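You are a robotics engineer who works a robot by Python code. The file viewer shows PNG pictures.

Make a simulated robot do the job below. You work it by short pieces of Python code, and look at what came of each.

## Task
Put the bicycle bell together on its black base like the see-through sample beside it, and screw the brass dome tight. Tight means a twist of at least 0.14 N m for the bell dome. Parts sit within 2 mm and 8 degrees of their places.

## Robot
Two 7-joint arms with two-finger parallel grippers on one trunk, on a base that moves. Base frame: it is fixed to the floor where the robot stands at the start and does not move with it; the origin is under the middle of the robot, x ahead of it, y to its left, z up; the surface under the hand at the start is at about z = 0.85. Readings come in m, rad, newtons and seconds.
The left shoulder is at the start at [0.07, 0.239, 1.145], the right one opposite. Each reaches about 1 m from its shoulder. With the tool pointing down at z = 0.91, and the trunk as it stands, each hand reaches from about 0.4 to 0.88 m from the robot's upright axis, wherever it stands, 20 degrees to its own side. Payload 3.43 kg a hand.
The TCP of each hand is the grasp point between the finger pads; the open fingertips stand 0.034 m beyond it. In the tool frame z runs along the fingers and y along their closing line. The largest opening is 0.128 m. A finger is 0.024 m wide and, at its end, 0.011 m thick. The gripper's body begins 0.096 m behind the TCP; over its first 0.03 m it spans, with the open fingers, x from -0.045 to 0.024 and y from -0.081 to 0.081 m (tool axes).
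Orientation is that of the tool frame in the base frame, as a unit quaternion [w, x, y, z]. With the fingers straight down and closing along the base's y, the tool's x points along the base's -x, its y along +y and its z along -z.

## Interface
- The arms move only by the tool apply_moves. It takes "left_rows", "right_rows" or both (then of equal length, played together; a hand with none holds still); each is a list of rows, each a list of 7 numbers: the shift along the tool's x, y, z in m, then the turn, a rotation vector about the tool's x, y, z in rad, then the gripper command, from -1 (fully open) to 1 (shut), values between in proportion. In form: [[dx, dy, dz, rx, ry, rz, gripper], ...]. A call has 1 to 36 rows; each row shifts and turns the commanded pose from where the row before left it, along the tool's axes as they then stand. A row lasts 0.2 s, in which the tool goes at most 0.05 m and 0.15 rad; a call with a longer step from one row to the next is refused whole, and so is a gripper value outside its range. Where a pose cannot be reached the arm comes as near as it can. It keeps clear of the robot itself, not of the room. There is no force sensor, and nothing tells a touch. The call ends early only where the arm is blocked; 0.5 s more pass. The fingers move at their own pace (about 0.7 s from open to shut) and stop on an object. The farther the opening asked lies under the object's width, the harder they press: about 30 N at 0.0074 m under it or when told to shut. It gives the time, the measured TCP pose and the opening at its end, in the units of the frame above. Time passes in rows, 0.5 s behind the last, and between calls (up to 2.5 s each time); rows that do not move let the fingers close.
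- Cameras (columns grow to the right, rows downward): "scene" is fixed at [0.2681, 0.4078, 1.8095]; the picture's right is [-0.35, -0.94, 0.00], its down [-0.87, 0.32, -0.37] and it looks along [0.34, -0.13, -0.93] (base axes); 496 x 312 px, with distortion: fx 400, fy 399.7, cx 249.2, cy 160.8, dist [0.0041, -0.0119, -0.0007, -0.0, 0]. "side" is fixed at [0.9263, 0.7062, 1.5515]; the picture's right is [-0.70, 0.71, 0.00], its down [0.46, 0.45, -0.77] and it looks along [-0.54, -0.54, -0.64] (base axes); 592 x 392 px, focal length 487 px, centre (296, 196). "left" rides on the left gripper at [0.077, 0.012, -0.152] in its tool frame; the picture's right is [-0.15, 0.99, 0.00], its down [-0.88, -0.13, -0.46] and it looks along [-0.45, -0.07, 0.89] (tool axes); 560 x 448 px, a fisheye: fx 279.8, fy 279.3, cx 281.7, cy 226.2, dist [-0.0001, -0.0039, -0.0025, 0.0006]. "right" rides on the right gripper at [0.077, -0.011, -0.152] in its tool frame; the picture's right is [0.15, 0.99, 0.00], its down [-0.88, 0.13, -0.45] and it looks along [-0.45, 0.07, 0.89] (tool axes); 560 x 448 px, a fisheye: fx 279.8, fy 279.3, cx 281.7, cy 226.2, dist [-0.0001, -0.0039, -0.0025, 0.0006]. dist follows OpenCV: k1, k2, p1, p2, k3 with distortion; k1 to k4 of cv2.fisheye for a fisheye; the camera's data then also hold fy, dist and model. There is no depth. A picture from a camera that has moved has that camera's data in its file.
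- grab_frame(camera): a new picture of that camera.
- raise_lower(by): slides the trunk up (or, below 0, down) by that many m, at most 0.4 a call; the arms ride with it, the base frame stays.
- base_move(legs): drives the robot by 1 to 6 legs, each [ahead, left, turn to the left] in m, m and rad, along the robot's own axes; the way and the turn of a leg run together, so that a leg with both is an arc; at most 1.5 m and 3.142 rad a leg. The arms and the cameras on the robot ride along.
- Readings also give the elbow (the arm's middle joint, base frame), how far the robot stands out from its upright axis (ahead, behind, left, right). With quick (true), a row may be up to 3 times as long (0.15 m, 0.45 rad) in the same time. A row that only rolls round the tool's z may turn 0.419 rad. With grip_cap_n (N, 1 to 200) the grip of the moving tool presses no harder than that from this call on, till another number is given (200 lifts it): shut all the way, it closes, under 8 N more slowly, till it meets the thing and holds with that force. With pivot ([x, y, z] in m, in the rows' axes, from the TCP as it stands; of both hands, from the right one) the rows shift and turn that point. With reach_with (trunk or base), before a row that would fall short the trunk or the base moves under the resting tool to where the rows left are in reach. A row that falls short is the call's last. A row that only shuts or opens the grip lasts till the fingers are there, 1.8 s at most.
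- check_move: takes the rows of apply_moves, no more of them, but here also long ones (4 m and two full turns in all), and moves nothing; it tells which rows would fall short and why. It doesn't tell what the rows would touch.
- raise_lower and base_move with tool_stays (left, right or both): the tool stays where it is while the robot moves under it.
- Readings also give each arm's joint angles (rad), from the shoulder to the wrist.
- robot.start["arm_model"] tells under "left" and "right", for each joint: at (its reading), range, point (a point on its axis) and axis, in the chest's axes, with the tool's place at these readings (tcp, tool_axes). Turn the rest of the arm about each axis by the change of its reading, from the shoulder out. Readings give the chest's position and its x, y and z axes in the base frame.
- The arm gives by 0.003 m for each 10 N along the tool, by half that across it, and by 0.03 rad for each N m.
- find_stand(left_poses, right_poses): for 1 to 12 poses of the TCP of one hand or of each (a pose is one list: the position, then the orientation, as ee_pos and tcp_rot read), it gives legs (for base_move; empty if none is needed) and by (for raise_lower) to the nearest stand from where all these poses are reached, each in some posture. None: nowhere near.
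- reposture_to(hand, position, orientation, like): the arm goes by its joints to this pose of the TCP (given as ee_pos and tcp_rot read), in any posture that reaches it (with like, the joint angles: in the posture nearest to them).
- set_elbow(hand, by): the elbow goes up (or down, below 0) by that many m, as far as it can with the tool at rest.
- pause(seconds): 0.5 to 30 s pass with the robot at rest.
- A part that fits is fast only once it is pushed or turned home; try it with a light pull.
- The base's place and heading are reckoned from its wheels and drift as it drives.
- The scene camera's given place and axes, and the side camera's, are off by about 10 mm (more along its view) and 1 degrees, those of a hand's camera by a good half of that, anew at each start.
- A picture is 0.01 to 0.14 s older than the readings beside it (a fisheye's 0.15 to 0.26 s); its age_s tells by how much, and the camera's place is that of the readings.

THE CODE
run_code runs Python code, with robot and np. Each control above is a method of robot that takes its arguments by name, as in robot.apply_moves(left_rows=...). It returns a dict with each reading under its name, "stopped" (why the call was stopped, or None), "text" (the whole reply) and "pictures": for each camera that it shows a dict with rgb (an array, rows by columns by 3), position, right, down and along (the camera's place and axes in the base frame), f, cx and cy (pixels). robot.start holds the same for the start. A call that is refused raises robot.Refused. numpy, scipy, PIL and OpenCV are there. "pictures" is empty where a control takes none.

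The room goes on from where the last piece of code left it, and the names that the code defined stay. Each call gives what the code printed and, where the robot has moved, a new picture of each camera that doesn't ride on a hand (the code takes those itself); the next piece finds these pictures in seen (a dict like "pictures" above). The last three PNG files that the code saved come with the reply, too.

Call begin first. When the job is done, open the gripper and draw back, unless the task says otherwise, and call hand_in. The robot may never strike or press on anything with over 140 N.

Request:
begin()

```text
The code runs in /workdir/runs/start0.
t: 0.0
left_ee_pos: [0.5039, 0.5456, 1.2342]
left_tcp_rot: [0.0, 0.001, 1.0, -0.001]
left_width: 0.1278
left_joint angles: [-0.258, 2.229, 0.433, 1.45, 2.192, -1.728, 0.164]
left_elbow: [0.1675, 0.5699, 1.4014]
right_ee_pos: [0.6016, 0.0221, 1.2504]
right_tcp_rot: [0.0, 0.0, 1.0, 0.0]
right_width: 0.1278
right_joint angles: [2.014, 0.089, -1.306, 1.141, -1.265, 2.011, -1.96]
right_elbow: [0.4534, -0.2474, 1.3388]
trunk travel left (down, up): [-0.625, 0.315]
robot x, y, heading: [0.0009, -0.0019, -0.003]
stands out: [0.655, 0.299, 0.654, 0.325]
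chest position: [0.0052, 0.0022, 1.1452]
chest axes: [[1.0, 0.0, -0.0037], [0.0, 1.0, -0.0019], [0.0037, 0.0019, 1.0]]
at 0 s; pictures: scene, side
```

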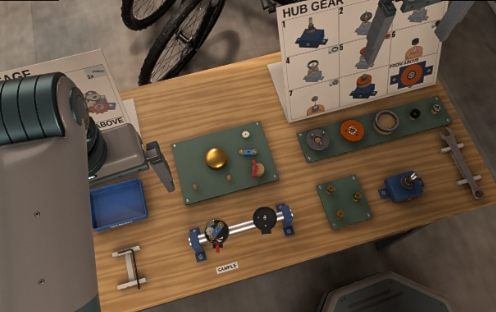

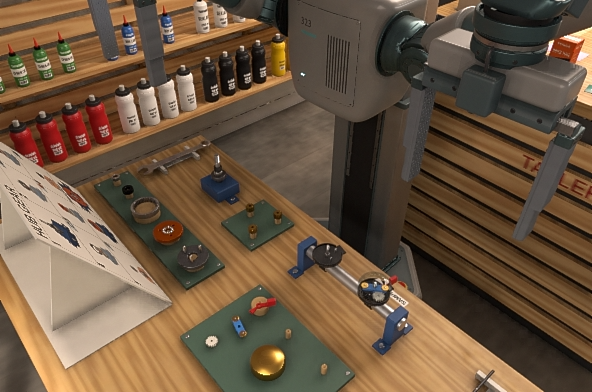

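```python
import numpy as np, cv2
from PIL import Image
print(robot.start.keys())
print(robot.start['arm_model'])
for c in ['left','right']:
    r=robot.grab_frame(camera=c)
    p=r['pictures'][c]
    print({k:v for k,v in p.items() if k!='rgb'})
    Image.fromarray(p['rgb']).resize((1120,896),Image.LANCZOS).save(c+'.png')
p=robot.start['pictures']['scene']
print({k:v for k,v in p.items() if k!='rgb'})
Image.fromarray(p['rgb'][100:290,150:330]).resize((180*6,190*6),Image.LANCZOS).save('scene.png')
```

```text
dict_keys(['stopped', 'text', 't', 'left_ee_pos', 'left_tcp_rot', 'left_width', 'left_joint angles', 'left_elbow', 'right_ee_pos', 'right_tcp_rot', 'right_width', 'right_joint angles', 'right_elbow', 'trunk travel left (down, up)', 'robot x, y, heading', 'stands out', 'chest position', 'chest axes', 'pictures', 'arm_model'])
{'left': {'at': [-0.25796, 2.22844, 0.43302, 1.45089, 2.19213, -1.7284, 0.16336], 'range': [[-1.15192, 2.96706], [-0.40143, 2.56563], [-2.56563, 2.56563], [0.03491, 2.51327], [-2.86234, 2.86234], [-2.00713, 2.00713], [-3.00197, 3.00197]], 'point': [[0.0657, 0.1611, 0.0009], [0.0657, 0.2372, 0.0011], [0.0855, 0.3388, 0.0773], [0.163, 0.5674, 0.2582], [0.2691, 0.5767, 0.2946], [0.4919, 0.54, 0.3319], [0.4923, 0.5402, 0.2769]], 'axis': [[0.0, -1.0, -0.0019], [0.9679, 0.0005, -0.2515], [-0.1537, -0.7902, -0.5932], [0.2255, 0.5564, -0.7997], [-0.9735, 0.1604, -0.1629], [-0.1618, -0.9868, -0.0043], [-0.0067, -0.0033, 1.0]], 'slides': [False, False, False, False, False, False, False], 'tcp': [0.4935, 0.5408, 0.0959], 'tool_axes': [[-1.0, -0.0008, -0.0067], [-0.0008, 1.0, 0.0033], [0.0067, 0.0033, -1.0]]}, 'right': {'at': [2.01394, 0.08971, -1.30498, 1.14214, -1.26501, 2.00992, -1.96018], 'range': [[-1.15192, 2.96706], [-0.40143, 2.56563], [-2.56563, 2.56563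], [0.03491, 2.51327], [-2.86234, 2.86234], [-2.00713, 2.00713], [-3.00197, 3.00197]], 'point': [[0.0657, -0.1655, 0.0003], [0.0657, -0.2417, 0.0001], [0.1812, -0.2533, 0.0554], [0.4494, -0.2491, 0.1935], [0.5132, -0.1748, 0.2488], [0.5913, 0.0166, 0.3472], [0.5917, 0.0167, 0.2923]], 'axis': [[0.0, -1.0, -0.0019], [0.4322, 0.0018, -0.9018], [0.8982, -0.0905, 0.4303], [-0.4382, -0.2633, 0.8594], [0.341, 0.8359, 0.43], [-0.925, 0.3799, -0.0049], [0.0066, 0.0031, -1.0]], 'slides': [False, False, False, False, False, False, False], 'tcp': [0.5928, 0.0173, 0.1113], 'tool_axes': [[-1.0, 0.0002, -0.0066], [0.0002, 1.0, 0.0031], [0.0066, 0.0031, -1.0]]}}
{'position': array([0.4251, 0.5577, 1.3873]), 'right': array([ 1.462e-01,  9.892e-01, -9.000e-04]), 'down': array([ 0.8805, -0.1297,  0.456 ]), 'along': array([ 0.4509, -0.0675, -0.89  ]), 'f': 279.8, 'cx': 281.7, 'cy': 226.2, 'fy': 279.3, 'dist': array([-0.0001, -0.0039, -0.0025,  0.0006]), 'model': 'fisheye', 'age_s': 0.212}
{'position': array([0.5256, 0.0097, 1.4025]), 'right': array([-1.457e-01,  9.894e-01, -8.000e-04]), 'down': array([0.8807, 0.1301, 0.4554]), 'along': array([ 0.4507,  0.0657, -0.8903]), 'f': 279.8, 'cx': 281.7, 'cy': 226.2, 'fy': 279.3, 'dist': array([-0.0001, -0.0039, -0.0025,  0.0006]), 'model': 'fisheye', 'age_s': 0.238}
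{'position': array([0.2681, 0.4078, 1.8095]), 'right': array([-0.349 , -0.9371,  0.    ]), 'down': array([-0.8713,  0.3245, -0.3681]), 'along': array([ 0.3449, -0.1285, -0.9298]), 'f': 400.0, 'cx': 249.2, 'cy': 160.8, 'fy': 399.7, 'dist': array([ 0.0041, -0.0119, -0.0007, -0.    ,  0.    ]), 'model': 'radial', 'age_s': 0.076}
at 0 s; pictures: left.png, right.png, scene.png
```

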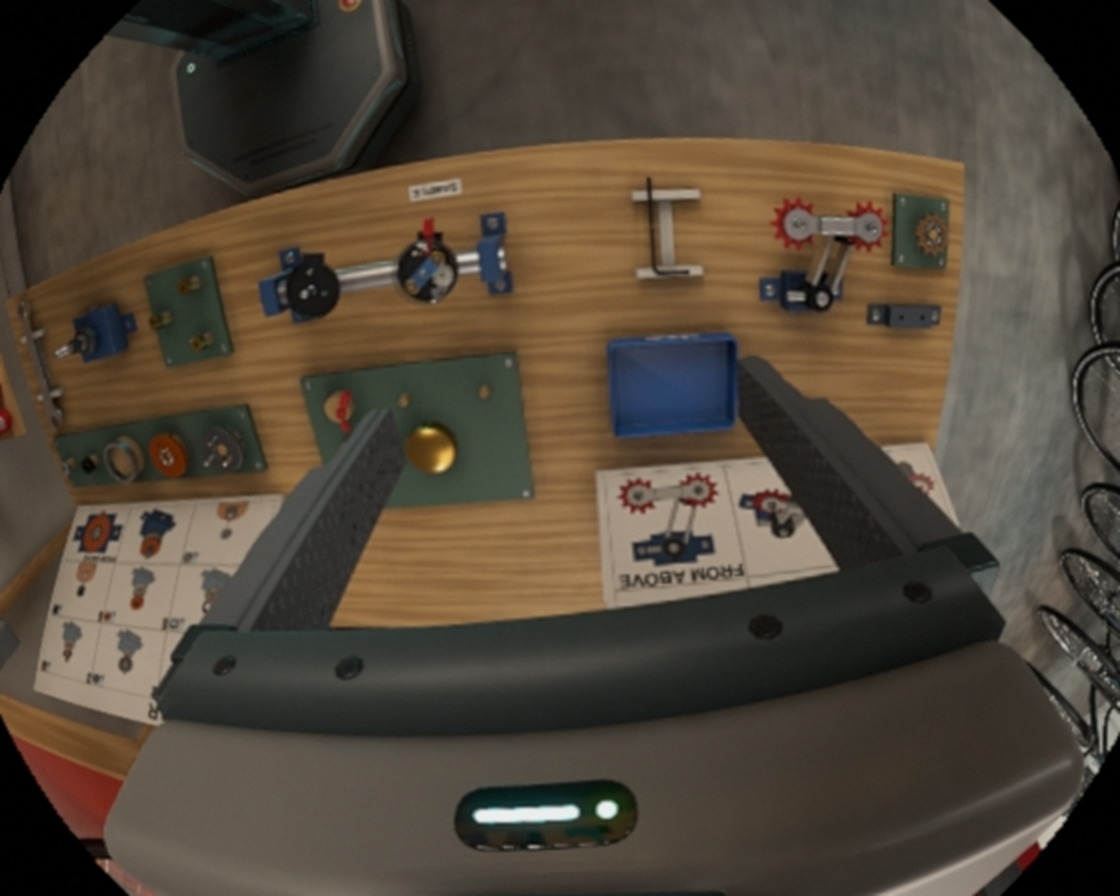

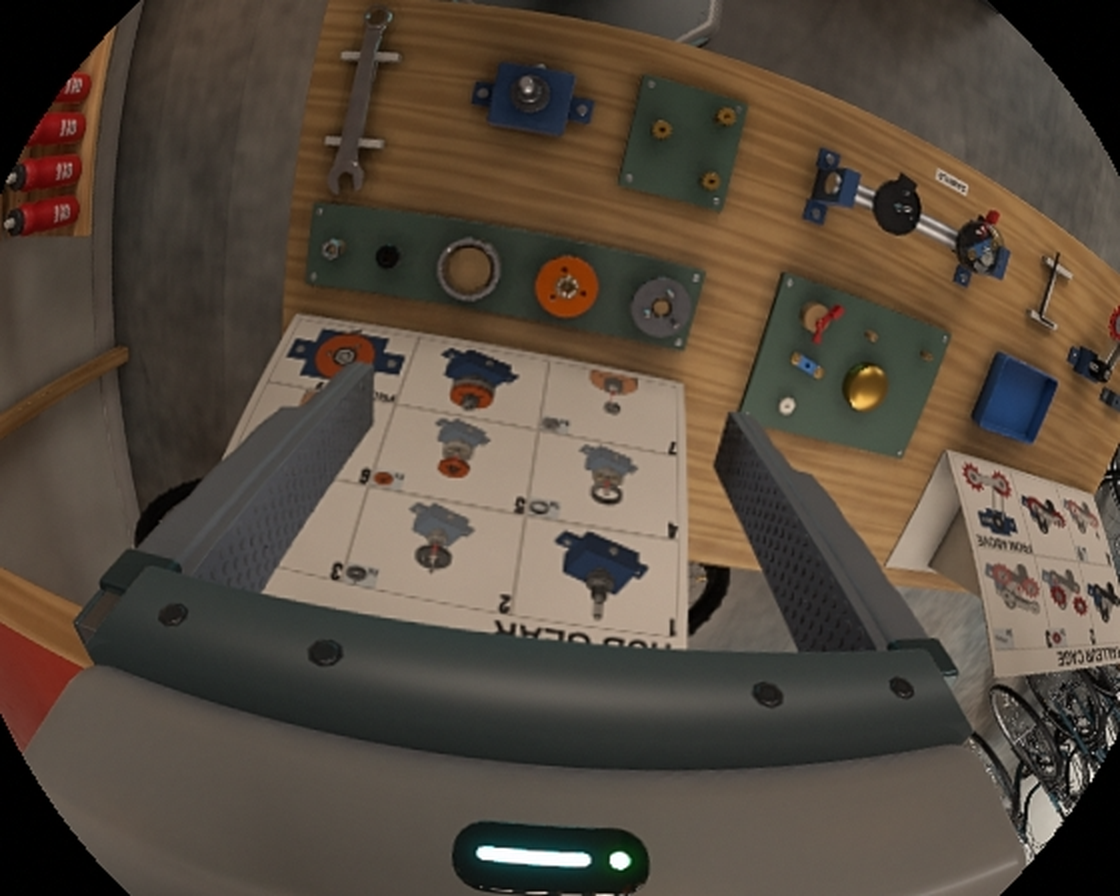

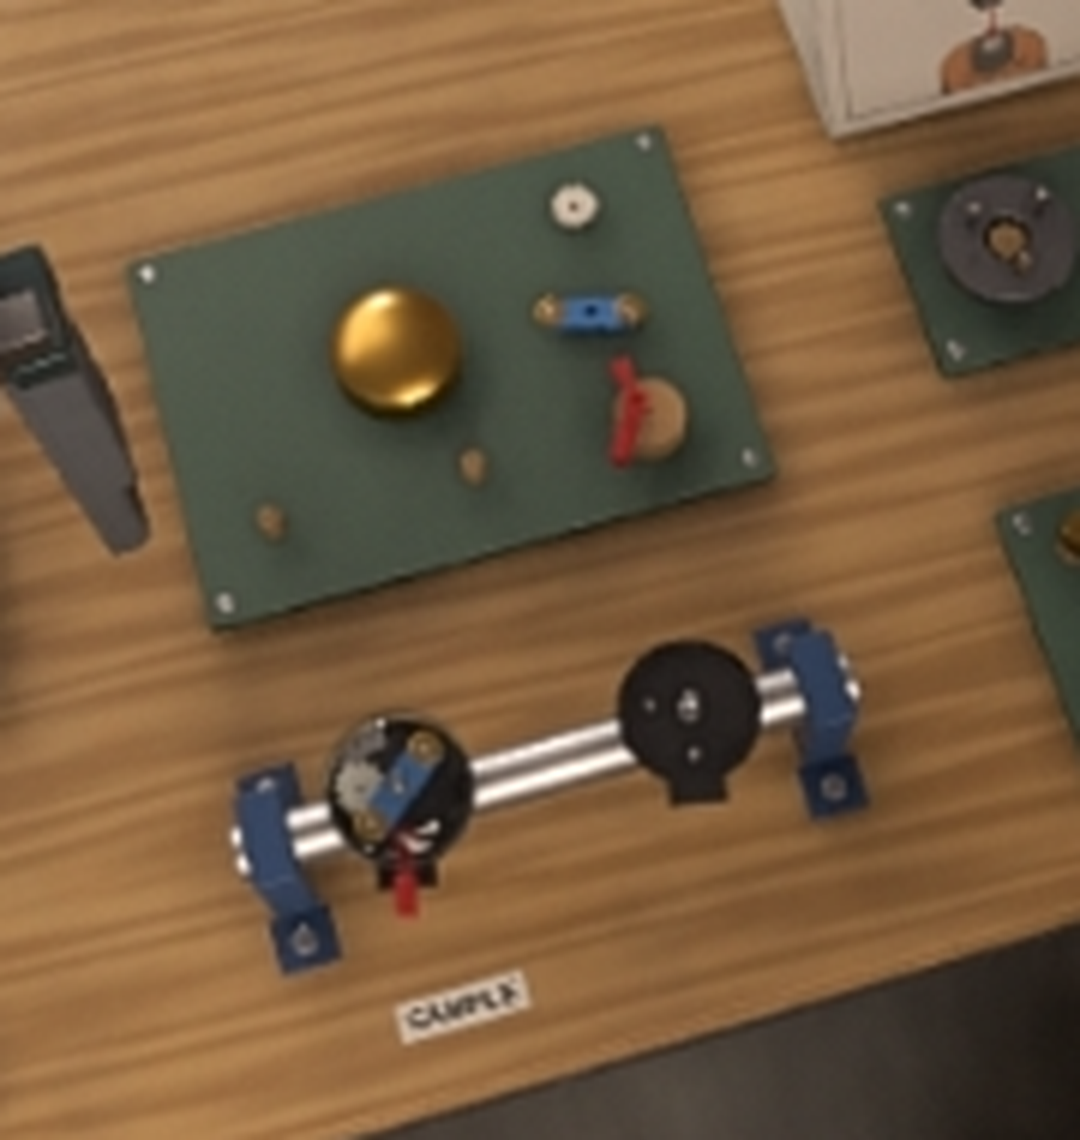

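```python
import numpy as np, cv2, pickle
from PIL import Image, ImageDraw
from scipy.spatial.transform import Rotation as Rot
np.set_printoptions(precision=4,suppress=True,linewidth=150)
def q2R(q): return Rot.from_quat([q[1],q[2],q[3],q[0]]).as_matrix()
def R2q(R):
    q=Rot.from_matrix(R).as_quat(); return [q[3],q[0],q[1],q[2]]
def camR(p):
    M=np.stack([p['right'],p['down'],p['along']],1)
    u,s,vt=np.linalg.svd(M); return u@vt
def Kof(p): return np.array([[p['f'],0,p['cx']],[0,p.get('fy',p['f']),p['cy']],[0,0,1.]])
def unproj(p,uv):
    uv=np.array(uv,float).reshape(-1,1,2)
    if p.get('model')=='fisheye': n=cv2.fisheye.undistortPoints(uv,Kof(p),np.array(p['dist'],float))
    else: n=cv2.undistortPoints(uv,Kof(p),np.array(p.get('dist',np.zeros(5)),float))
    n=n.reshape(-1,2); d=np.c_[n,np.ones(len(n))]; return d/np.linalg.norm(d,axis=1,keepdims=True)
def ray(p,uv): return unproj(p,uv)@camR(p).T
def onz(p,uv,z):
    d=ray(p,uv); o=np.array(p['position']); return (o+d*((z-o[2])/d[:,2:3])).squeeze()
def projc(p,X):
    X=np.array(X,float).reshape(-1,3)
    if p.get('model')=='fisheye':
        r=np.hypot(X[:,0],X[:,1]); th=np.arctan2(r,X[:,2]); k=p['dist']
        td=th*(1+k[0]*th**2+k[1]*th**4+k[2]*th**6+k[3]*th**8); s=td/np.maximum(r,1e-12)
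        return np.c_[p['f']*X[:,0]*s+p['cx'],p['fy']*X[:,1]*s+p['cy']]
    return cv2.projectPoints(X,np.zeros(3),np.zeros(3),Kof(p),np.array(p.get('dist',np.zeros(5)),float))[0].reshape(-1,2)
def proj(p,X): return projc(p,(np.array(X,float).reshape(-1,3)-p['position'])@camR(p))
sc=robot.start['pictures']['scene']
for n,(u,v),z in [('base',(688,708),0.92),('sample',(400,785),0.93),('dome',(397,350),0.89),('lever',(640,410),0.88),('rotor',(590,312),0.88),('gear',(574,206),0.88),('peg1',(472,465),0.87),('peg2',(270,520),0.87)]:
    print(n,onz(sc,[(u+.5)/6-.5+150,(v+.5)/6-.5+100],z))
import time
sd=robot.start['pictures']['side']
Image.fromarray(sd['rgb'][220:392,170:430]).resize((260*5,172*5),Image.LANCZOS).save('side.png')
```

```text
base [0.4565 0.3013 0.92  ]
sample [0.4644 0.4124 0.93  ]
dome [0.6454 0.3558 0.89  ]
lever [0.589  0.2696 0.88  ]
rotor [0.6375 0.2737 0.88  ]
gear [0.6861 0.2629 0.88  ]
peg1 [0.594 0.342 0.87 ]
peg2 [0.6003 0.4276 0.87  ]
at 0 s; pictures: side.png
```

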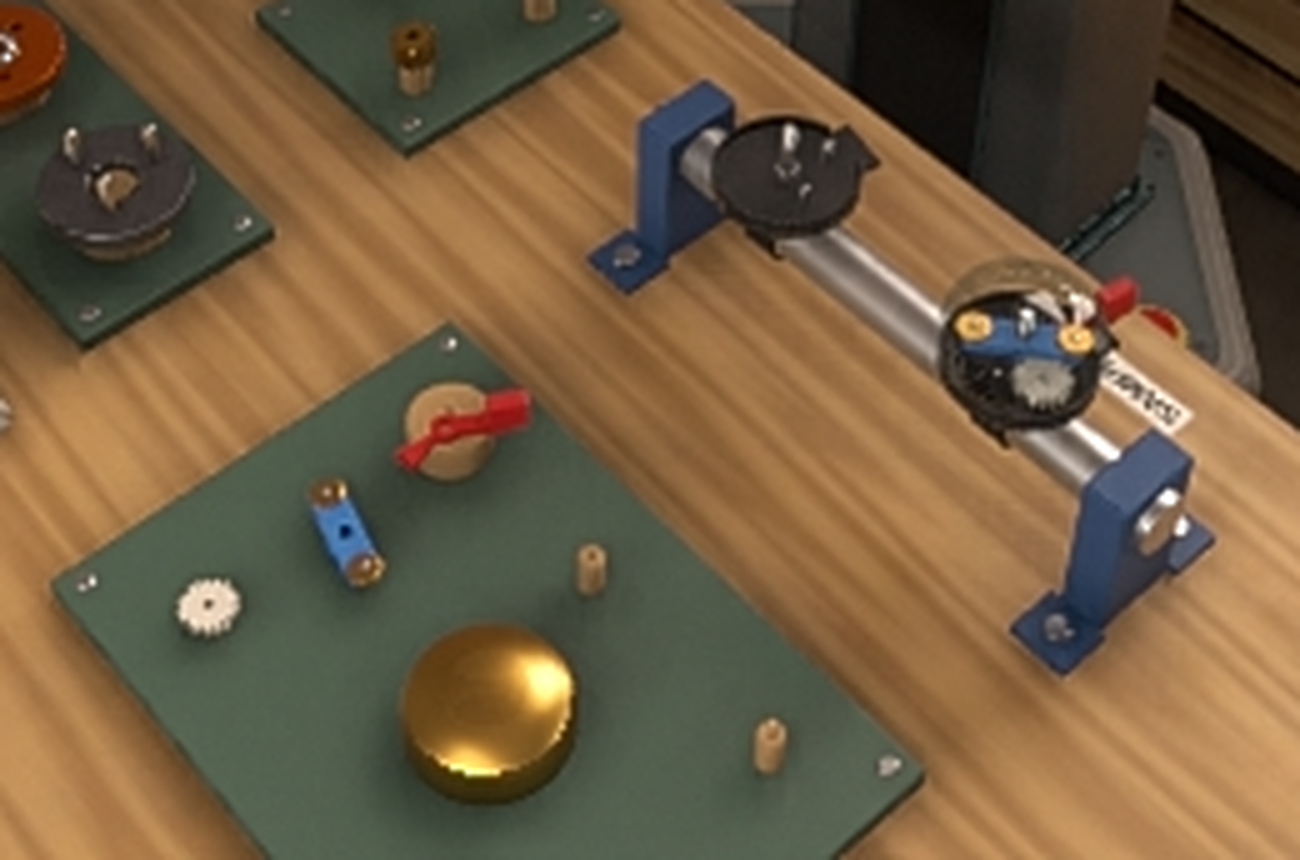

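```python
S={'last':robot.start}
GRIP={'left':-1.0,'right':-1.0}
def upd(r):
    if 'left_ee_pos' in r: S['last']=r
    return r
def pose(h,r=None):
    r=r or S['last']; return np.array(r[h+'_ee_pos'],float),q2R(r[h+'_tcp_rot'])
CMD={h:pose(h) for h in ['left','right']}
Rdown=np.diag([-1.,1,-1])
def Rz(a): return Rot.from_euler('z',a,degrees=True).as_matrix()
def Ry(a): return Rot.from_euler('y',a,degrees=True).as_matrix()
def Rx(a): return Rot.from_euler('x',a,degrees=True).as_matrix()
def mkrows(p0,R0,p1,R1,g,step=0.03,astep=0.12,n=None):
    rv=Rot.from_matrix(R0.T@R1).as_rotvec()
    if n is None: n=max(1,int(np.ceil(max(np.linalg.norm(p1-p0)/step,np.linalg.norm(rv)/astep)-1e-9)))
    rows=[];R=R0.copy()
    for i in range(n):
        d=R.T@((p1-p0)/n); rows.append([*map(float,d),*map(float,rv/n),float(g)])
        R=R@Rot.from_rotvec(rv/n).as_matrix()
    return rows
def goto(h,p=None,R=None,g=None,step=0.03,astep=0.12,verbose=True,**kw):
    p0,R0=CMD[h]
    p=p0.copy() if p is None else np.array(p,float); R=R0 if R is None else R
    if g is not None: GRIP[h]=g
    rows=mkrows(p0,R0,p,R,GRIP[h],step,astep)
    for i in range(0,len(rows),36):
        r=upd(robot.apply_moves(**{h+'_rows':rows[i:i+36]},**kw))
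        if r['stopped']:
            print('STOPPED',r['stopped'],r['text']); CMD[h]=pose(h); return r
    CMD[h]=(p,R)
    pm,Rm=pose(h)
    if verbose: print(h,'at',pm,'err mm',((pm-p)*1000).round(1),'rot err deg',np.degrees(Rot.from_matrix(Rm@R.T).as_rotvec()).round(2),'w',r[h+'_width'])
    return r
def chk(h,p,R):
    p0,R0=CMD[h]
    rows=mkrows(p0,R0,np.array(p,float),R,GRIP[h],n=12)
    return robot.check_move(**{h+'_rows':rows})['text']
PICS={}
def snap(h,name):
    r=robot.grab_frame(camera=h); p=dict(r['pictures'][h]); upd(r)
    if h in('left','right'):
        p['tcp'],p['Rt']=pose(h); p['w']=S['last'][h+'_width']
    p['hand']=h; PICS[name]=p; return p
def crop(p,c,half,scale,fn=None,grid=0,gamma=1.0):
    if isinstance(p,str): p=PICS[p]
    if np.isscalar(half): half=(half,half)
    u0=int(round(c[0]-half[0]));v0=int(round(c[1]-half[1]))
    rgb=p['rgb']
    if gamma!=1: rgb=(255*(rgb/255.)**gamma).astype(np.uint8)
    im=Image.fromarray(rgb).crop((u0,v0,u0+2*half[0],v0+2*half[1])).resize((2*half[0]*scale,2*half[1]*scale),Image.BICUBIC)
    if grid:
        d=ImageDraw.Draw(im)
        for u in range((u0//grid+1)*grid,u0+2*half[0],grid):
            x=(u-u0+.5)*scale; d.line([(x,0),(x,8)],fill=(255,255,0)); d.text((x+2,8),str(u),fill=(255,255,0))
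        for v in range((v0//grid+1)*grid,v0+2*half[1],grid):
            y=(v-v0+.5)*scale; d.line([(0,y),(8,y)],fill=(255,255,0)); d.text((10,y-5),str(v),fill=(255,255,0))
    if fn: im.save(fn)
    return im
def full(p,fn):
    if isinstance(p,str): p=PICS[p]
    Image.fromarray(p['rgb']).resize((p['rgb'].shape[1]*2,p['rgb'].shape[0]*2),Image.BICUBIC).save(fn)
def tri(obs):
    A=np.zeros((3,3));b=np.zeros(3)
    for p,uv in obs:
        if isinstance(p,str): p=PICS[p]
        d=ray(p,uv)[0];M=np.eye(3)-np.outer(d,d);A+=M;b+=M@p['position']
    X=np.linalg.solve(A,b)
    return X,[ (proj(PICS[p] if isinstance(p,str) else p,X)[0]-uv).round(1) for p,uv in obs]
f1=lambda u,v:np.array([(u+.5)/6-.5+150,(v+.5)/6-.5+100]); f2=lambda u,v:np.array([(u+.5)/5-.5+170,(v+.5)/5-.5+220])
for n,a,b in [('basepin',(688,706),(790,135)),('samplepin',(400,785),(1027,318)),('gear',(574,206),(208,604)),('rotor',(590,312),(345,531)),('screw',(225,602),(888,766)),('screw2',(644,142),(87,583))]:
    print(n,tri([(sc,f1(*a)),(sd,f2(*b))]))
print(chk('left',[0.52,0.36,1.05],Rdown))
r=goto('left',[0.52,0.36,1.05],Rdown)
p=snap('left','L0'); full(p,'a.png'); print(r['text'])
```

```text
basepin (array([0.4537, 0.3079, 0.918 ]), [array([-2.3,  2.7]), array([-4.1, -1.6])])
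samplepin (array([0.4629, 0.4205, 0.9196]), [array([-2.8,  2.9]), array([-5.2, -1.7])])
gear (array([0.6968, 0.2657, 0.8423]), [array([-2.2,  3. ]), array([-5.4, -2.4])])
rotor (array([0.6462, 0.277 , 0.8435]), [array([-2.3,  3. ]), array([-5.3, -2.3])])
screw (array([0.5796, 0.4653, 0.8379]), [array([-2.7,  2.6]), array([-5.6, -2.1])])
screw2 (array([0.7185, 0.2243, 0.8347]), [array([-2.3,  3.2]), array([-5.7, -2.6])])
every row is in reach
left at [0.5193 0.36   1.049 ] err mm [-0.7  0.  -1. ] rot err deg [-0.11  0.11 -0.11] w 0.1278
t: 3.4
left_ee_pos: [0.5193, 0.36, 1.049]
left_tcp_rot: [-0.001, 0.001, 1.0, -0.001]
left_width: 0.1278
left_joint angles: [-0.515, 2.346, 0.476, 1.976, 2.14, -1.178, 0.674]
left_elbow: [0.2482, 0.5343, 1.3988]
right_ee_pos: [0.6014, 0.0218, 1.2505]
right_tcp_rot: [-0.001, 0.0, 1.0, -0.001]
right_width: 0.1278
right_joint angles: [2.014, 0.089, -1.306, 1.141, -1.264, 2.012, -1.96]
right_elbow: [0.4534, -0.2474, 1.3388]
left joints allow a turn about the tool's z of: [3.84, -2.443]
trunk travel left (down, up): [-0.625, 0.315]
robot x, y, heading: [0.0009, -0.0019, -0.003]
stands out: [0.655, 0.299, 0.625, 0.325]
chest position: [0.0045, 0.0015, 1.1444]
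chest axes: [[1.0, 0.0, -0.004], [0.0, 1.0, -0.0015], [0.004, 0.0015, 1.0]]
at 3 s; pictures: scene, side, a.png
```

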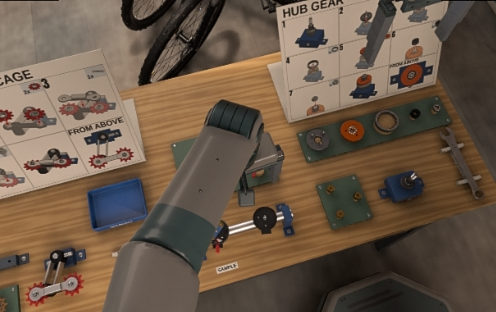

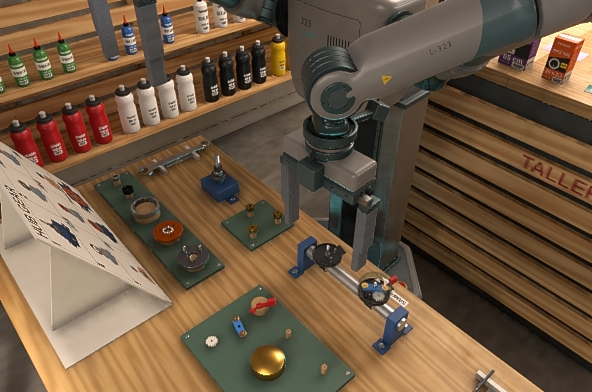

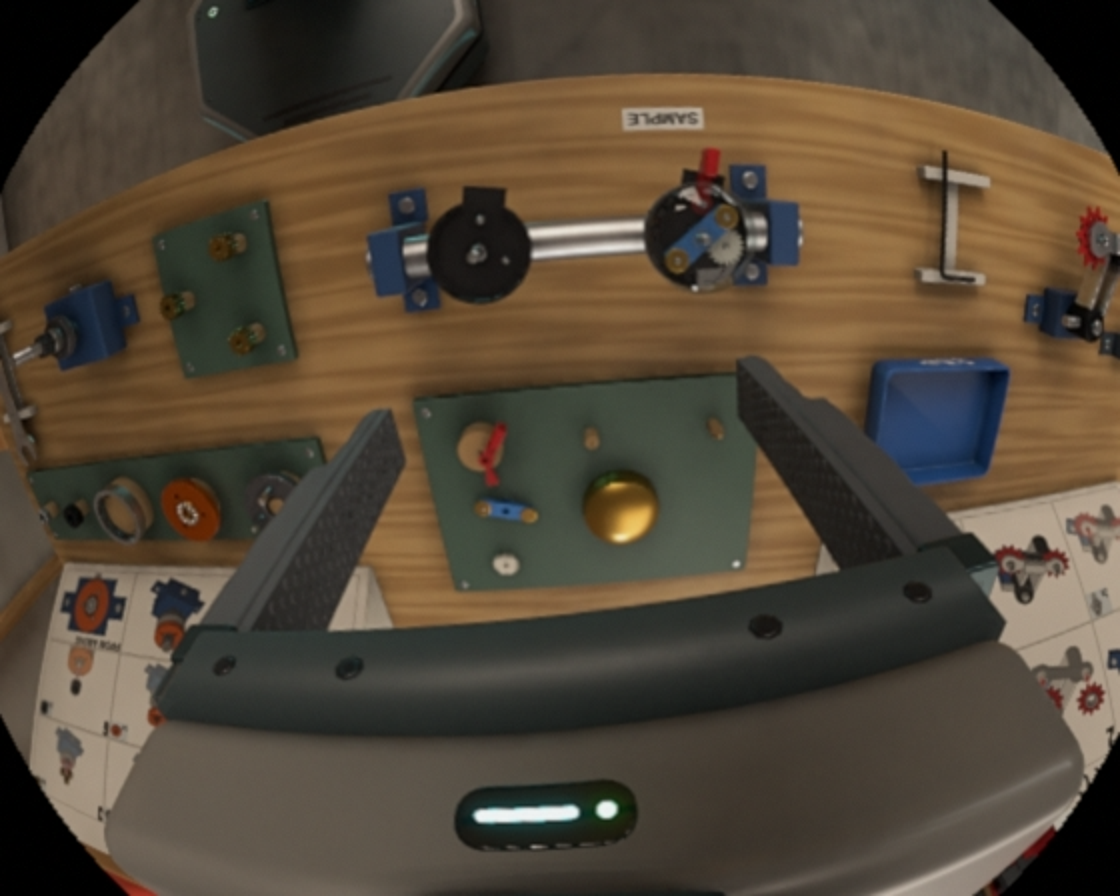

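```python
goto('left',[0.535,0.41,1.02]); snap('left','L1')
goto('left',[0.535,0.30,1.02]); snap('left','L2')
goto('left',[0.66,0.30,1.02]); snap('left','L3')
full('L1','a.png');full('L2','b.png');full('L3','c.png')
```

```text
left at [0.5328 0.4094 1.0198] err mm [-2.2 -0.6 -0.2] rot err deg [-0.11  0.11  0.  ] w 0.1278
left at [0.5327 0.2989 1.022 ] err mm [-2.3 -1.1  2. ] rot err deg [0.   0.11 0.11] w 0.1278
left at [0.6561 0.2989 1.0226] err mm [-3.9 -1.1  2.6] rot err deg [-0.11  0.23  0.11] w 0.1278
at 7 s; pictures: scene, side, a.png, b.png, c.png
```

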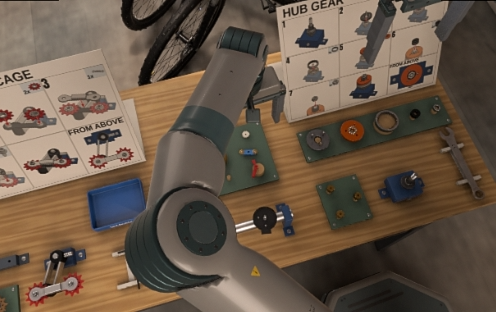

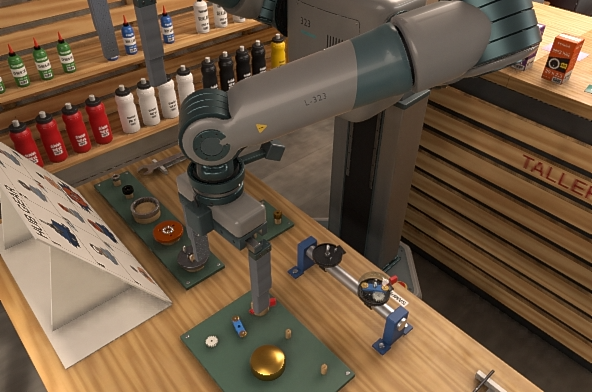

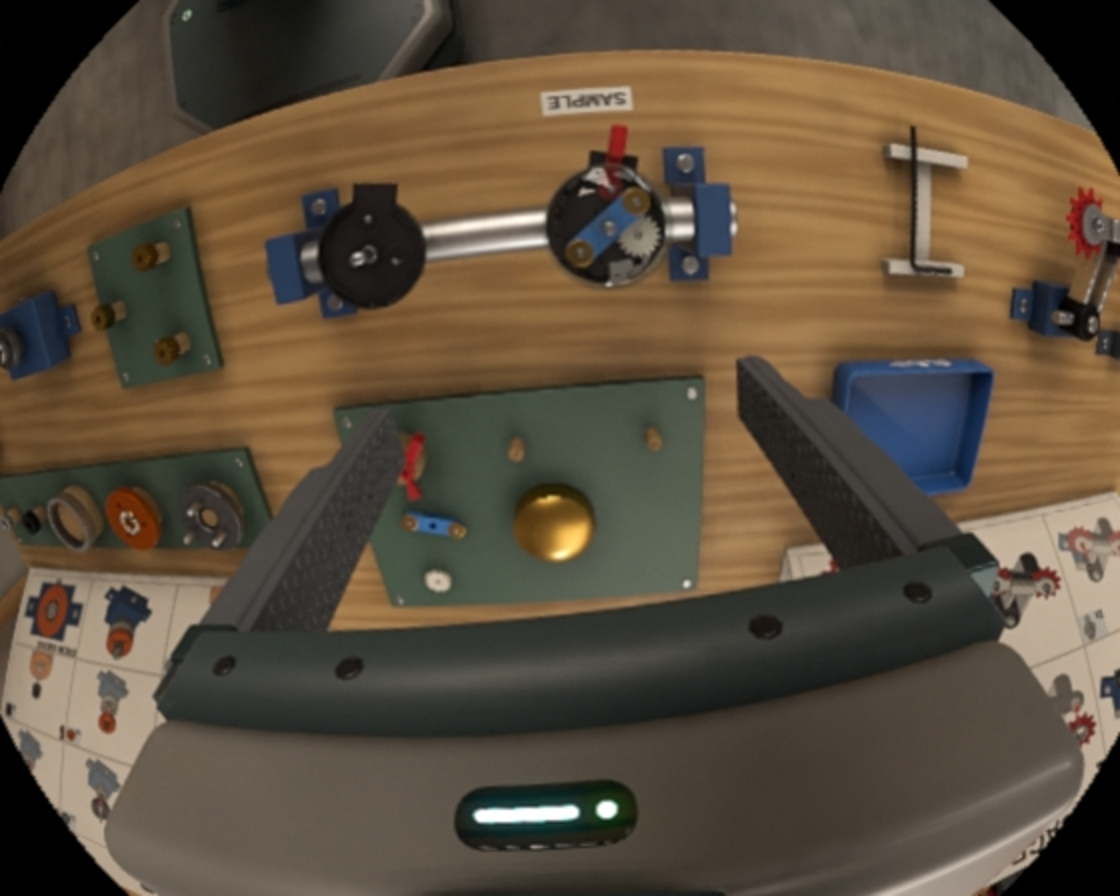

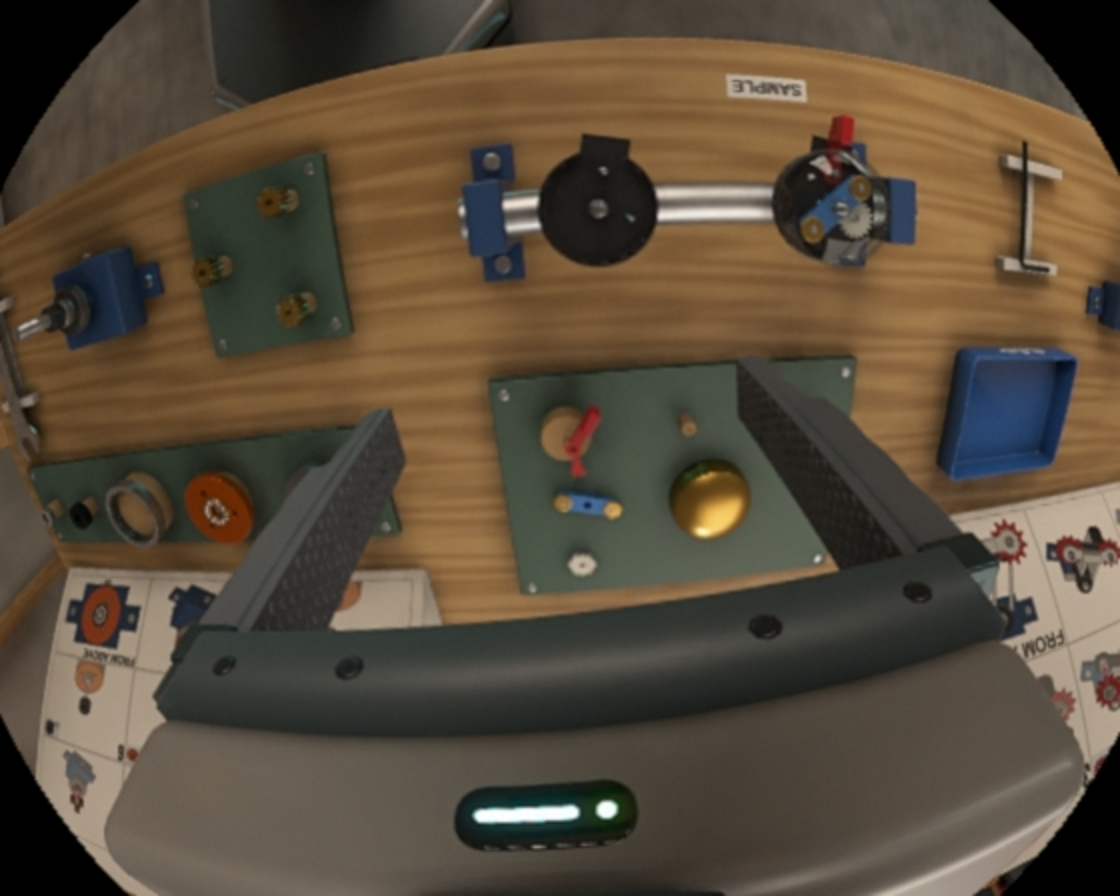

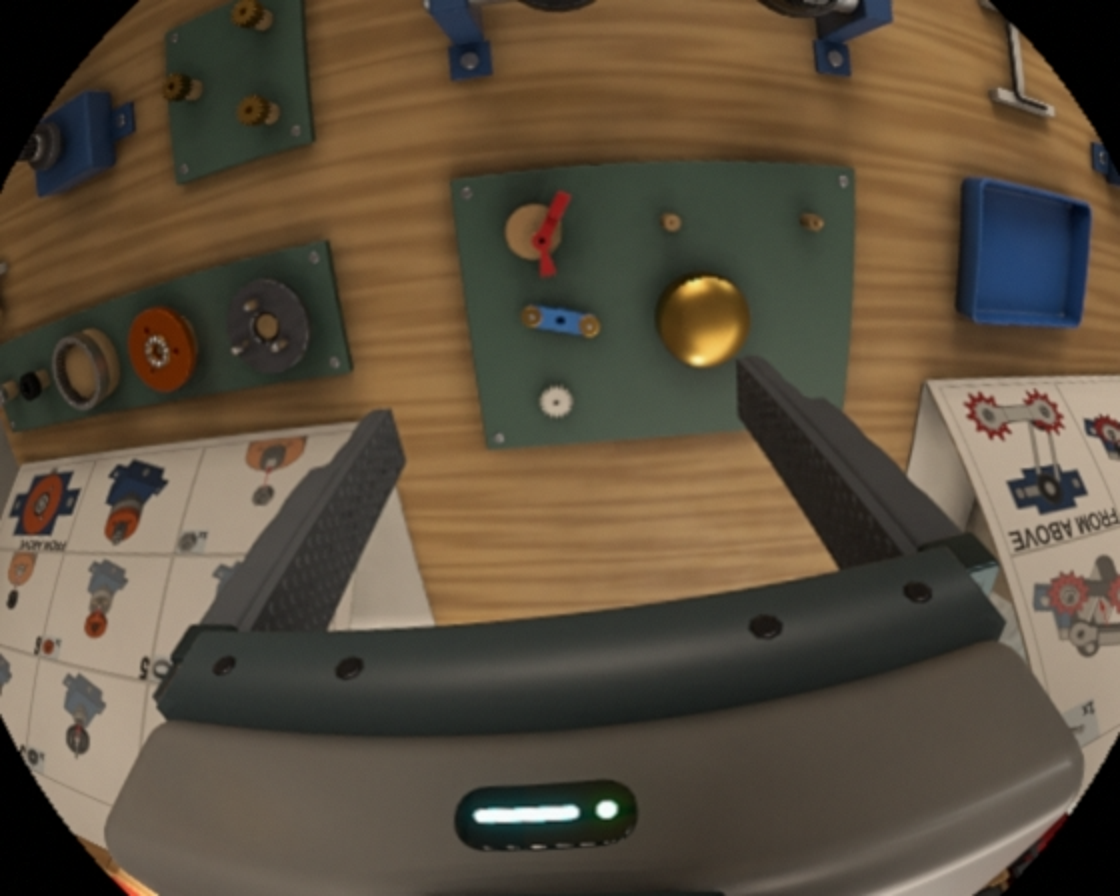

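```python
h2=lambda u,v:np.array([(u+.5)/2-.5,(v+.5)/2-.5])
pts={'screwA':[('L0',426,412),('L1',348,423),('L2',504,396),('L3',467,193)],
'screwB':[('L1',692,393),('L2',845,373),('L3',843,181)],
'screwC':[('L0',465,584),('L1',400,599),('L2',532,587),('L3',499,438)],
'gear':[('L0',506,565),('L1',438,581),('L2',582,565),('L3',556,402)],
'rotor':[('L0',506,511),('L1',433,525),('L2',587,505),('L3',560,320)],
'pinlever':[('L0',481,219),('L1',368,219),('L2',604,171)],
'pingear':[('L0',505,260),('L1',394,260),('L2',630,218)],
'post':[('L0',474,255),('L1',356,261),('L2',598,209)],
'samplepost':[('L0',705,240),('L1',609,229),('L2',841,209)]}
for n,o in pts.items(): print(n,*tri([(a,h2(u,v)) for a,u,v in o]))
for i in range(3):
    r=upd(robot.apply_moves(left_rows=[[0,0,0,0,0,0,-1]])); print(r['left_ee_pos'],r['left_tcp_rot'])
for i in range(3):
    r=upd(robot.apply_moves(left_rows=[[0.001,0,0,0,0,0,-1]])); print(r['left_ee_pos'],r['left_tcp_rot'])
```

```text
screwA [0.5731 0.2562 0.8492] [array([ 1.2, -0.8]), array([-2.1, -0.3]), array([1. , 0.1]), array([-0.1,  1.2])]
screwB [0.5862 0.4824 0.8476] [array([-1.6, -0.7]), array([ 1.4, -0.4]), array([0.2, 1.2])]
screwC [0.7297 0.246  0.8468] [array([ 0.7, -0.9]), array([-1.3,  0. ]), array([0.8, 0.1]), array([-0.3,  1.1])]
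gear [0.7062 0.2875 0.8566] [array([ 0.9, -1. ]), array([-1.4, -0. ]), array([0.9, 0.2]), array([-0.4,  1.1])]
rotor [0.6555 0.2977 0.857 ] [array([ 0.8, -1.3]), array([-1.8, -0. ]), array([1.1, 0.3]), array([-0.2,  1.3])]
pinlever [0.4488 0.3291 0.9125] [array([ 1.3, -0.8]), array([-1. , -0.2]), array([-0.5,  1.2])]
pingear [0.4719 0.3378 0.9133] [array([ 1.4, -1.2]), array([-1. ,  0.4]), array([-0.6,  0.9])]
post [0.4661 0.3236 0.9244] [array([ 0.8, -0.4]), array([-0.8, -1.1]), array([-0.2,  1.7])]
samplepost [0.4735 0.4388 0.9232] [array([ 1., -1.]), array([-0.9, -0.3]), array([-0.2,  1.3])]
[0.6574, 0.2995, 1.0215] [-0.001, -0.001, 1.0, -0.001]
[0.6572, 0.2995, 1.0217] [-0.001, -0.001, 1.0, -0.001]
[0.6572, 0.2995, 1.0217] [-0.001, -0.001, 1.0, -0.001]
[0.6572, 0.2996, 1.0217] [-0.001, -0.001, 1.0, -0.001]
[0.6564, 0.2992, 1.0226] [-0.001, -0.001, 1.0, -0.001]
[0.6551, 0.3014, 1.0224] [-0.001, -0.001, 1.0, -0.001]
at 10 s; pictures: scene, side
```

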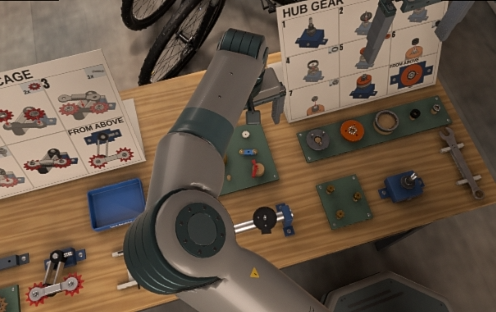

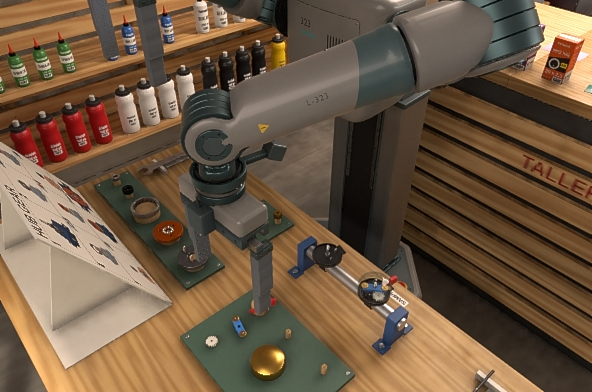

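```python
CMD['left']=pose('left')
goto('left',[0.60,0.40,1.15]); goto('left',[0.50,0.50,1.23])
for uv in [(445,292),(430,275),(470,320)]: print(onz(sd,uv,0.0))
for uv in [(320,290),(460,312),(385,270)]: print('base',onz(sc,uv,0.25))
print('table edge',onz(sc,(496,205),0.84),onz(sc,(190,303),0.84))
print(chk('right',[0.535,0.44,0.91],Rdown))
print(chk('right',[0.706,0.29,0.88],Rdown))
snap('side','sd1'); full('sd1','a.png')
```

```text
left at [0.5999 0.3983 1.1498] err mm [-0.1 -1.7 -0.2] rot err deg [ 0.   -0.11  0.  ] w 0.1278
left at [0.5004 0.4963 1.2288] err mm [ 0.4 -3.7 -1.2] rot err deg [-0.11 -0.11 -0.11] w 0.1278
[-0.3805  0.2525  0.    ]
[-0.4145  0.1606  0.    ]
[-0.3302  0.3919  0.    ]
base [0.2702 0.1261 0.25  ]
base [ 0.0211 -0.3212  0.25  ]
base [ 0.2503 -0.1339  0.25  ]
table edge [ 0.3009 -0.2624  0.84  ] [0.3471 0.5227 0.84  ]
right hand would fall short: row 8, 9, 10, 11, 12 (row 8: joint 2 at its end (1 is at the shoulder); short by 0.033 m and 0.0 rad; no clear posture reaches the last pose from here; it does with the base 0.0 m ahead and 0.2 to the left; with reach_with the robot looks for a place from which the rows are in reach)
right hand would fall short: row 9, 10, 11, 12 (row 9: joint 2 at its end (1 is at the shoulder); short by 0.017 m and 0.0 rad; no clear posture reaches the last pose from here; it does with the base 0.2 m ahead and 0.0 to the left; it does with the tool turned by [0.367, -0.367, 0.0] rad about the base axes; with reach_with the robot looks for a place from which the rows are in reach)
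at 14 s; pictures: scene, side, a.png
```

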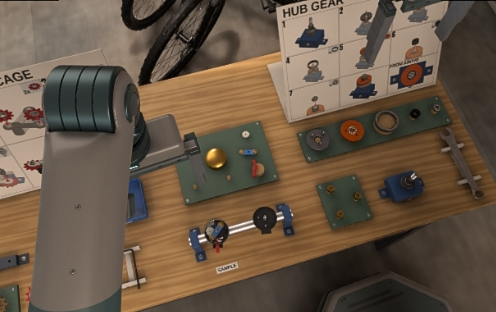

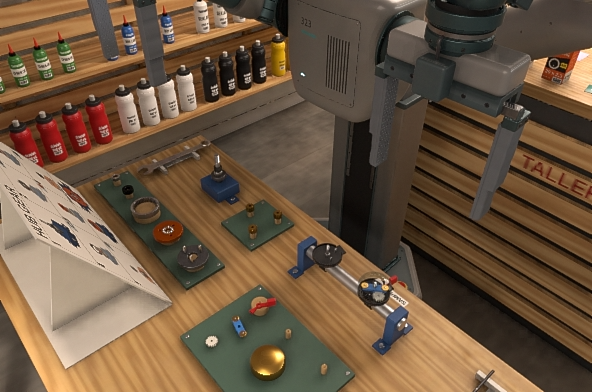

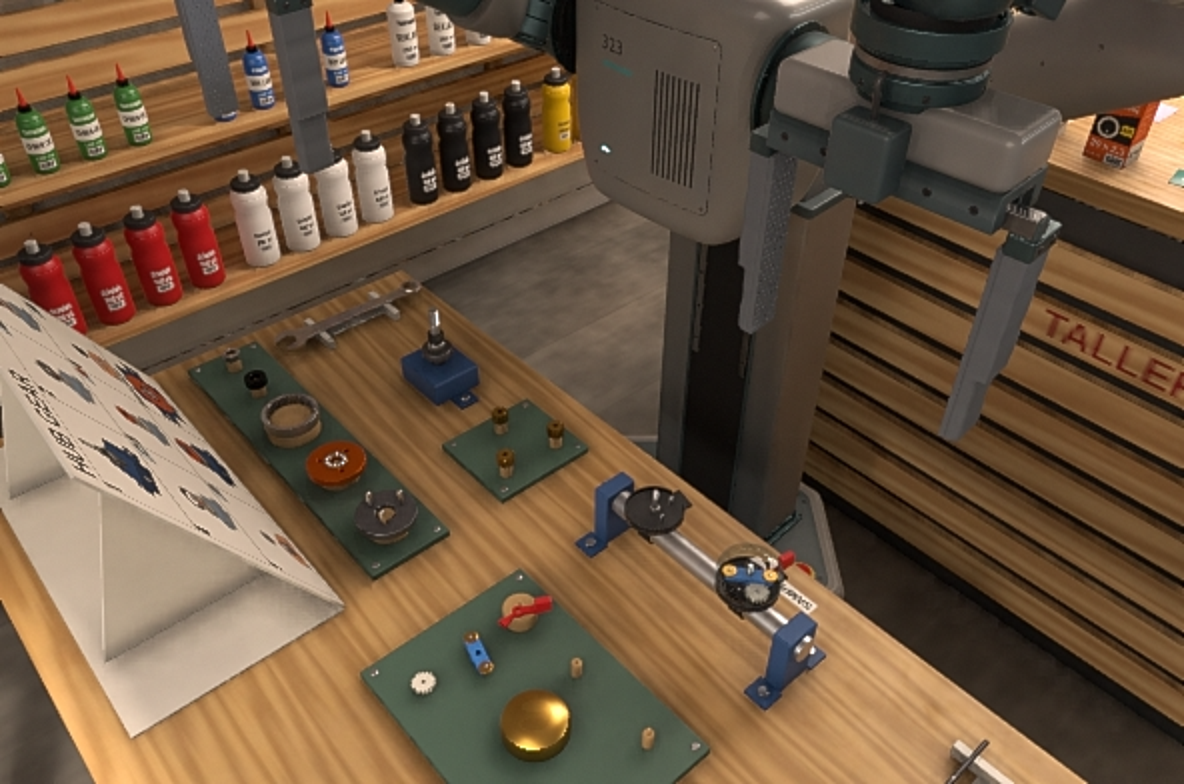

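```python
for z in [0.0,0.1]:
    print(z,[onz(sd,h2(*uv),z) for uv in [(810,475),(1180,745)]])
print('dark band lower edge',[onz(sd,h2(*uv),0) for uv in [(850,545),(1180,790)]])
CMD['left']=pose('left')
Rl=Ry(35)@Rdown@Rz(0)
print(chk('left',[0.42,0.55,1.23],Rl))
goto('left',[0.42,0.55,1.23],Rl); snap('left','floor'); full('floor','a.png')
```

```text
0.0 [array([-0.5244, -0.0426,  0.    ]), array([-0.427 ,  0.7961,  0.    ])]
0.1 [array([-0.4309,  0.0057,  0.1   ]), array([-0.3398,  0.7903,  0.1   ])]
dark band lower edge [array([-0.4119,  0.1367,  0.    ]), array([-0.3427,  0.8267,  0.    ])]
every row is in reach
left at [0.4197 0.5509 1.2299] err mm [-0.3  0.9 -0.1] rot err deg [0.25 0.28 0.4 ] w 0.1278
at 16 s; pictures: scene, side, a.png
```

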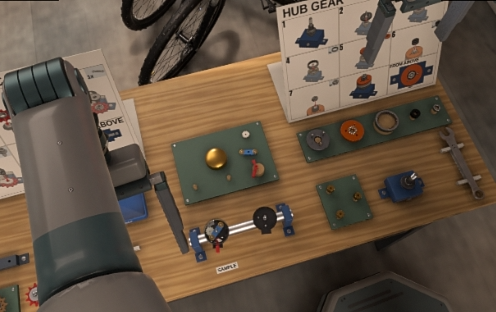

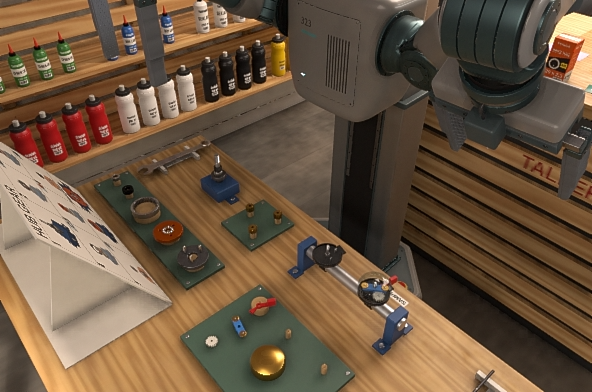

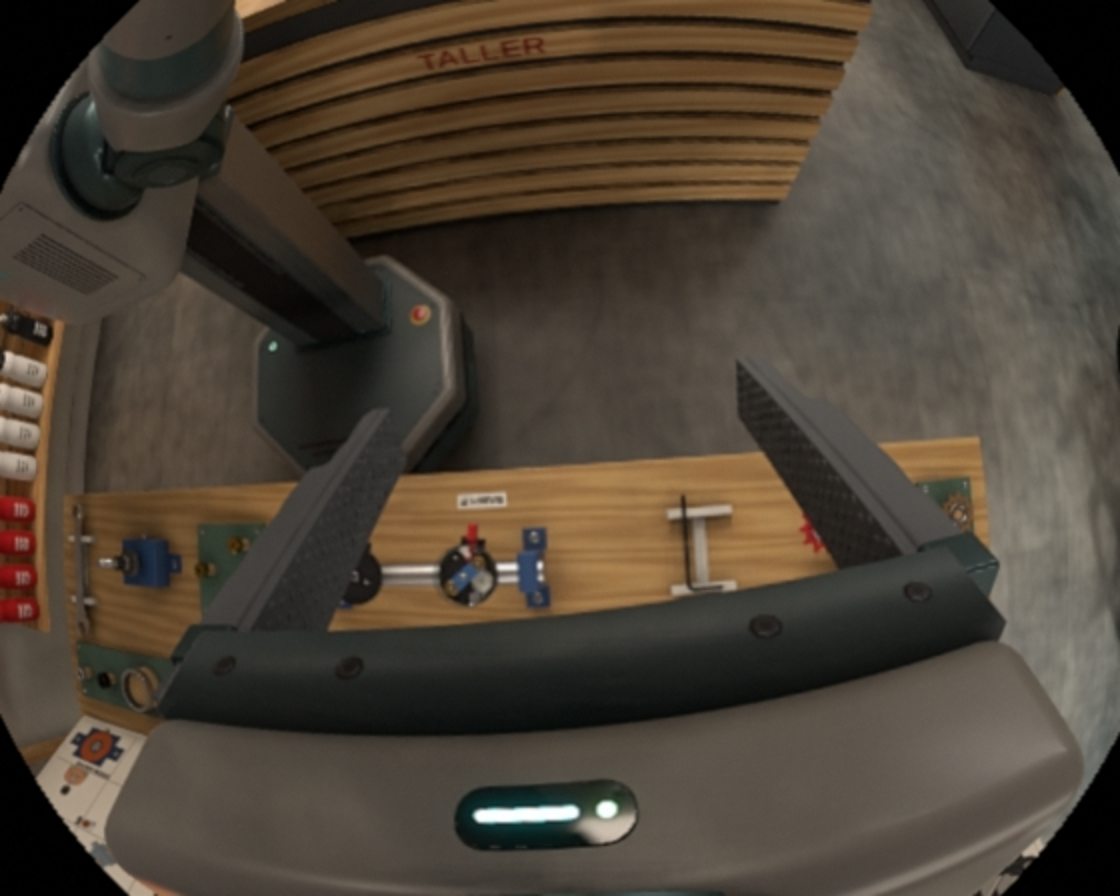

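```python
goto('left',[0.45,0.50,1.23],Rdown)
r=upd(robot.base_move(legs=[[0.02,0.42,0.0]])); print(r['text'])
CMD['left']=pose('left');CMD['right']=pose('right')
print(chk('right',[0.535,0.44,0.91],Rdown))
print(chk('right',[0.706,0.29,0.88],Rdown))
print(chk('right',[0.466,0.32,0.94],Rdown))
snap('right','R0'); full('R0','a.png')
```

```text
left at [0.4492 0.5024 1.2317] err mm [-0.8  2.4  1.7] rot err deg [0.11 0.23 0.11] w 0.1278
t: 21.6
left_ee_pos: [0.4697, 0.9163, 1.2307]
left_tcp_rot: [-0.001, 0.0, 1.0, 0.002]
left_width: 0.1278
left_joint angles: [-0.033, 2.313, 0.197, 1.7, 2.32, -1.597, 0.232]
left_elbow: [0.1344, 0.9688, 1.4391]
right_ee_pos: [0.6211, 0.4365, 1.2507]
right_tcp_rot: [-0.002, 0.002, 1.0, -0.002]
right_width: 0.1278
right_joint angles: [2.012, 0.089, -1.306, 1.141, -1.265, 2.011, -1.96]
right_elbow: [0.4742, 0.1688, 1.3372]
trunk travel left (down, up): [-0.626, 0.314]
robot x, y, heading: [0.0204, 0.4178, -0.002]
stands out: [0.655, 0.299, 0.635, 0.326]
chest position: [0.0232, 0.4203, 1.146]
chest axes: [[1.0, -0.0031, -0.0035], [0.0031, 1.0, -0.0014], [0.0035, 0.0014, 1.0]]
every row is in reach
every row is in reach
every row is in reach
at 22 s; pictures: scene, side, a.png
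```

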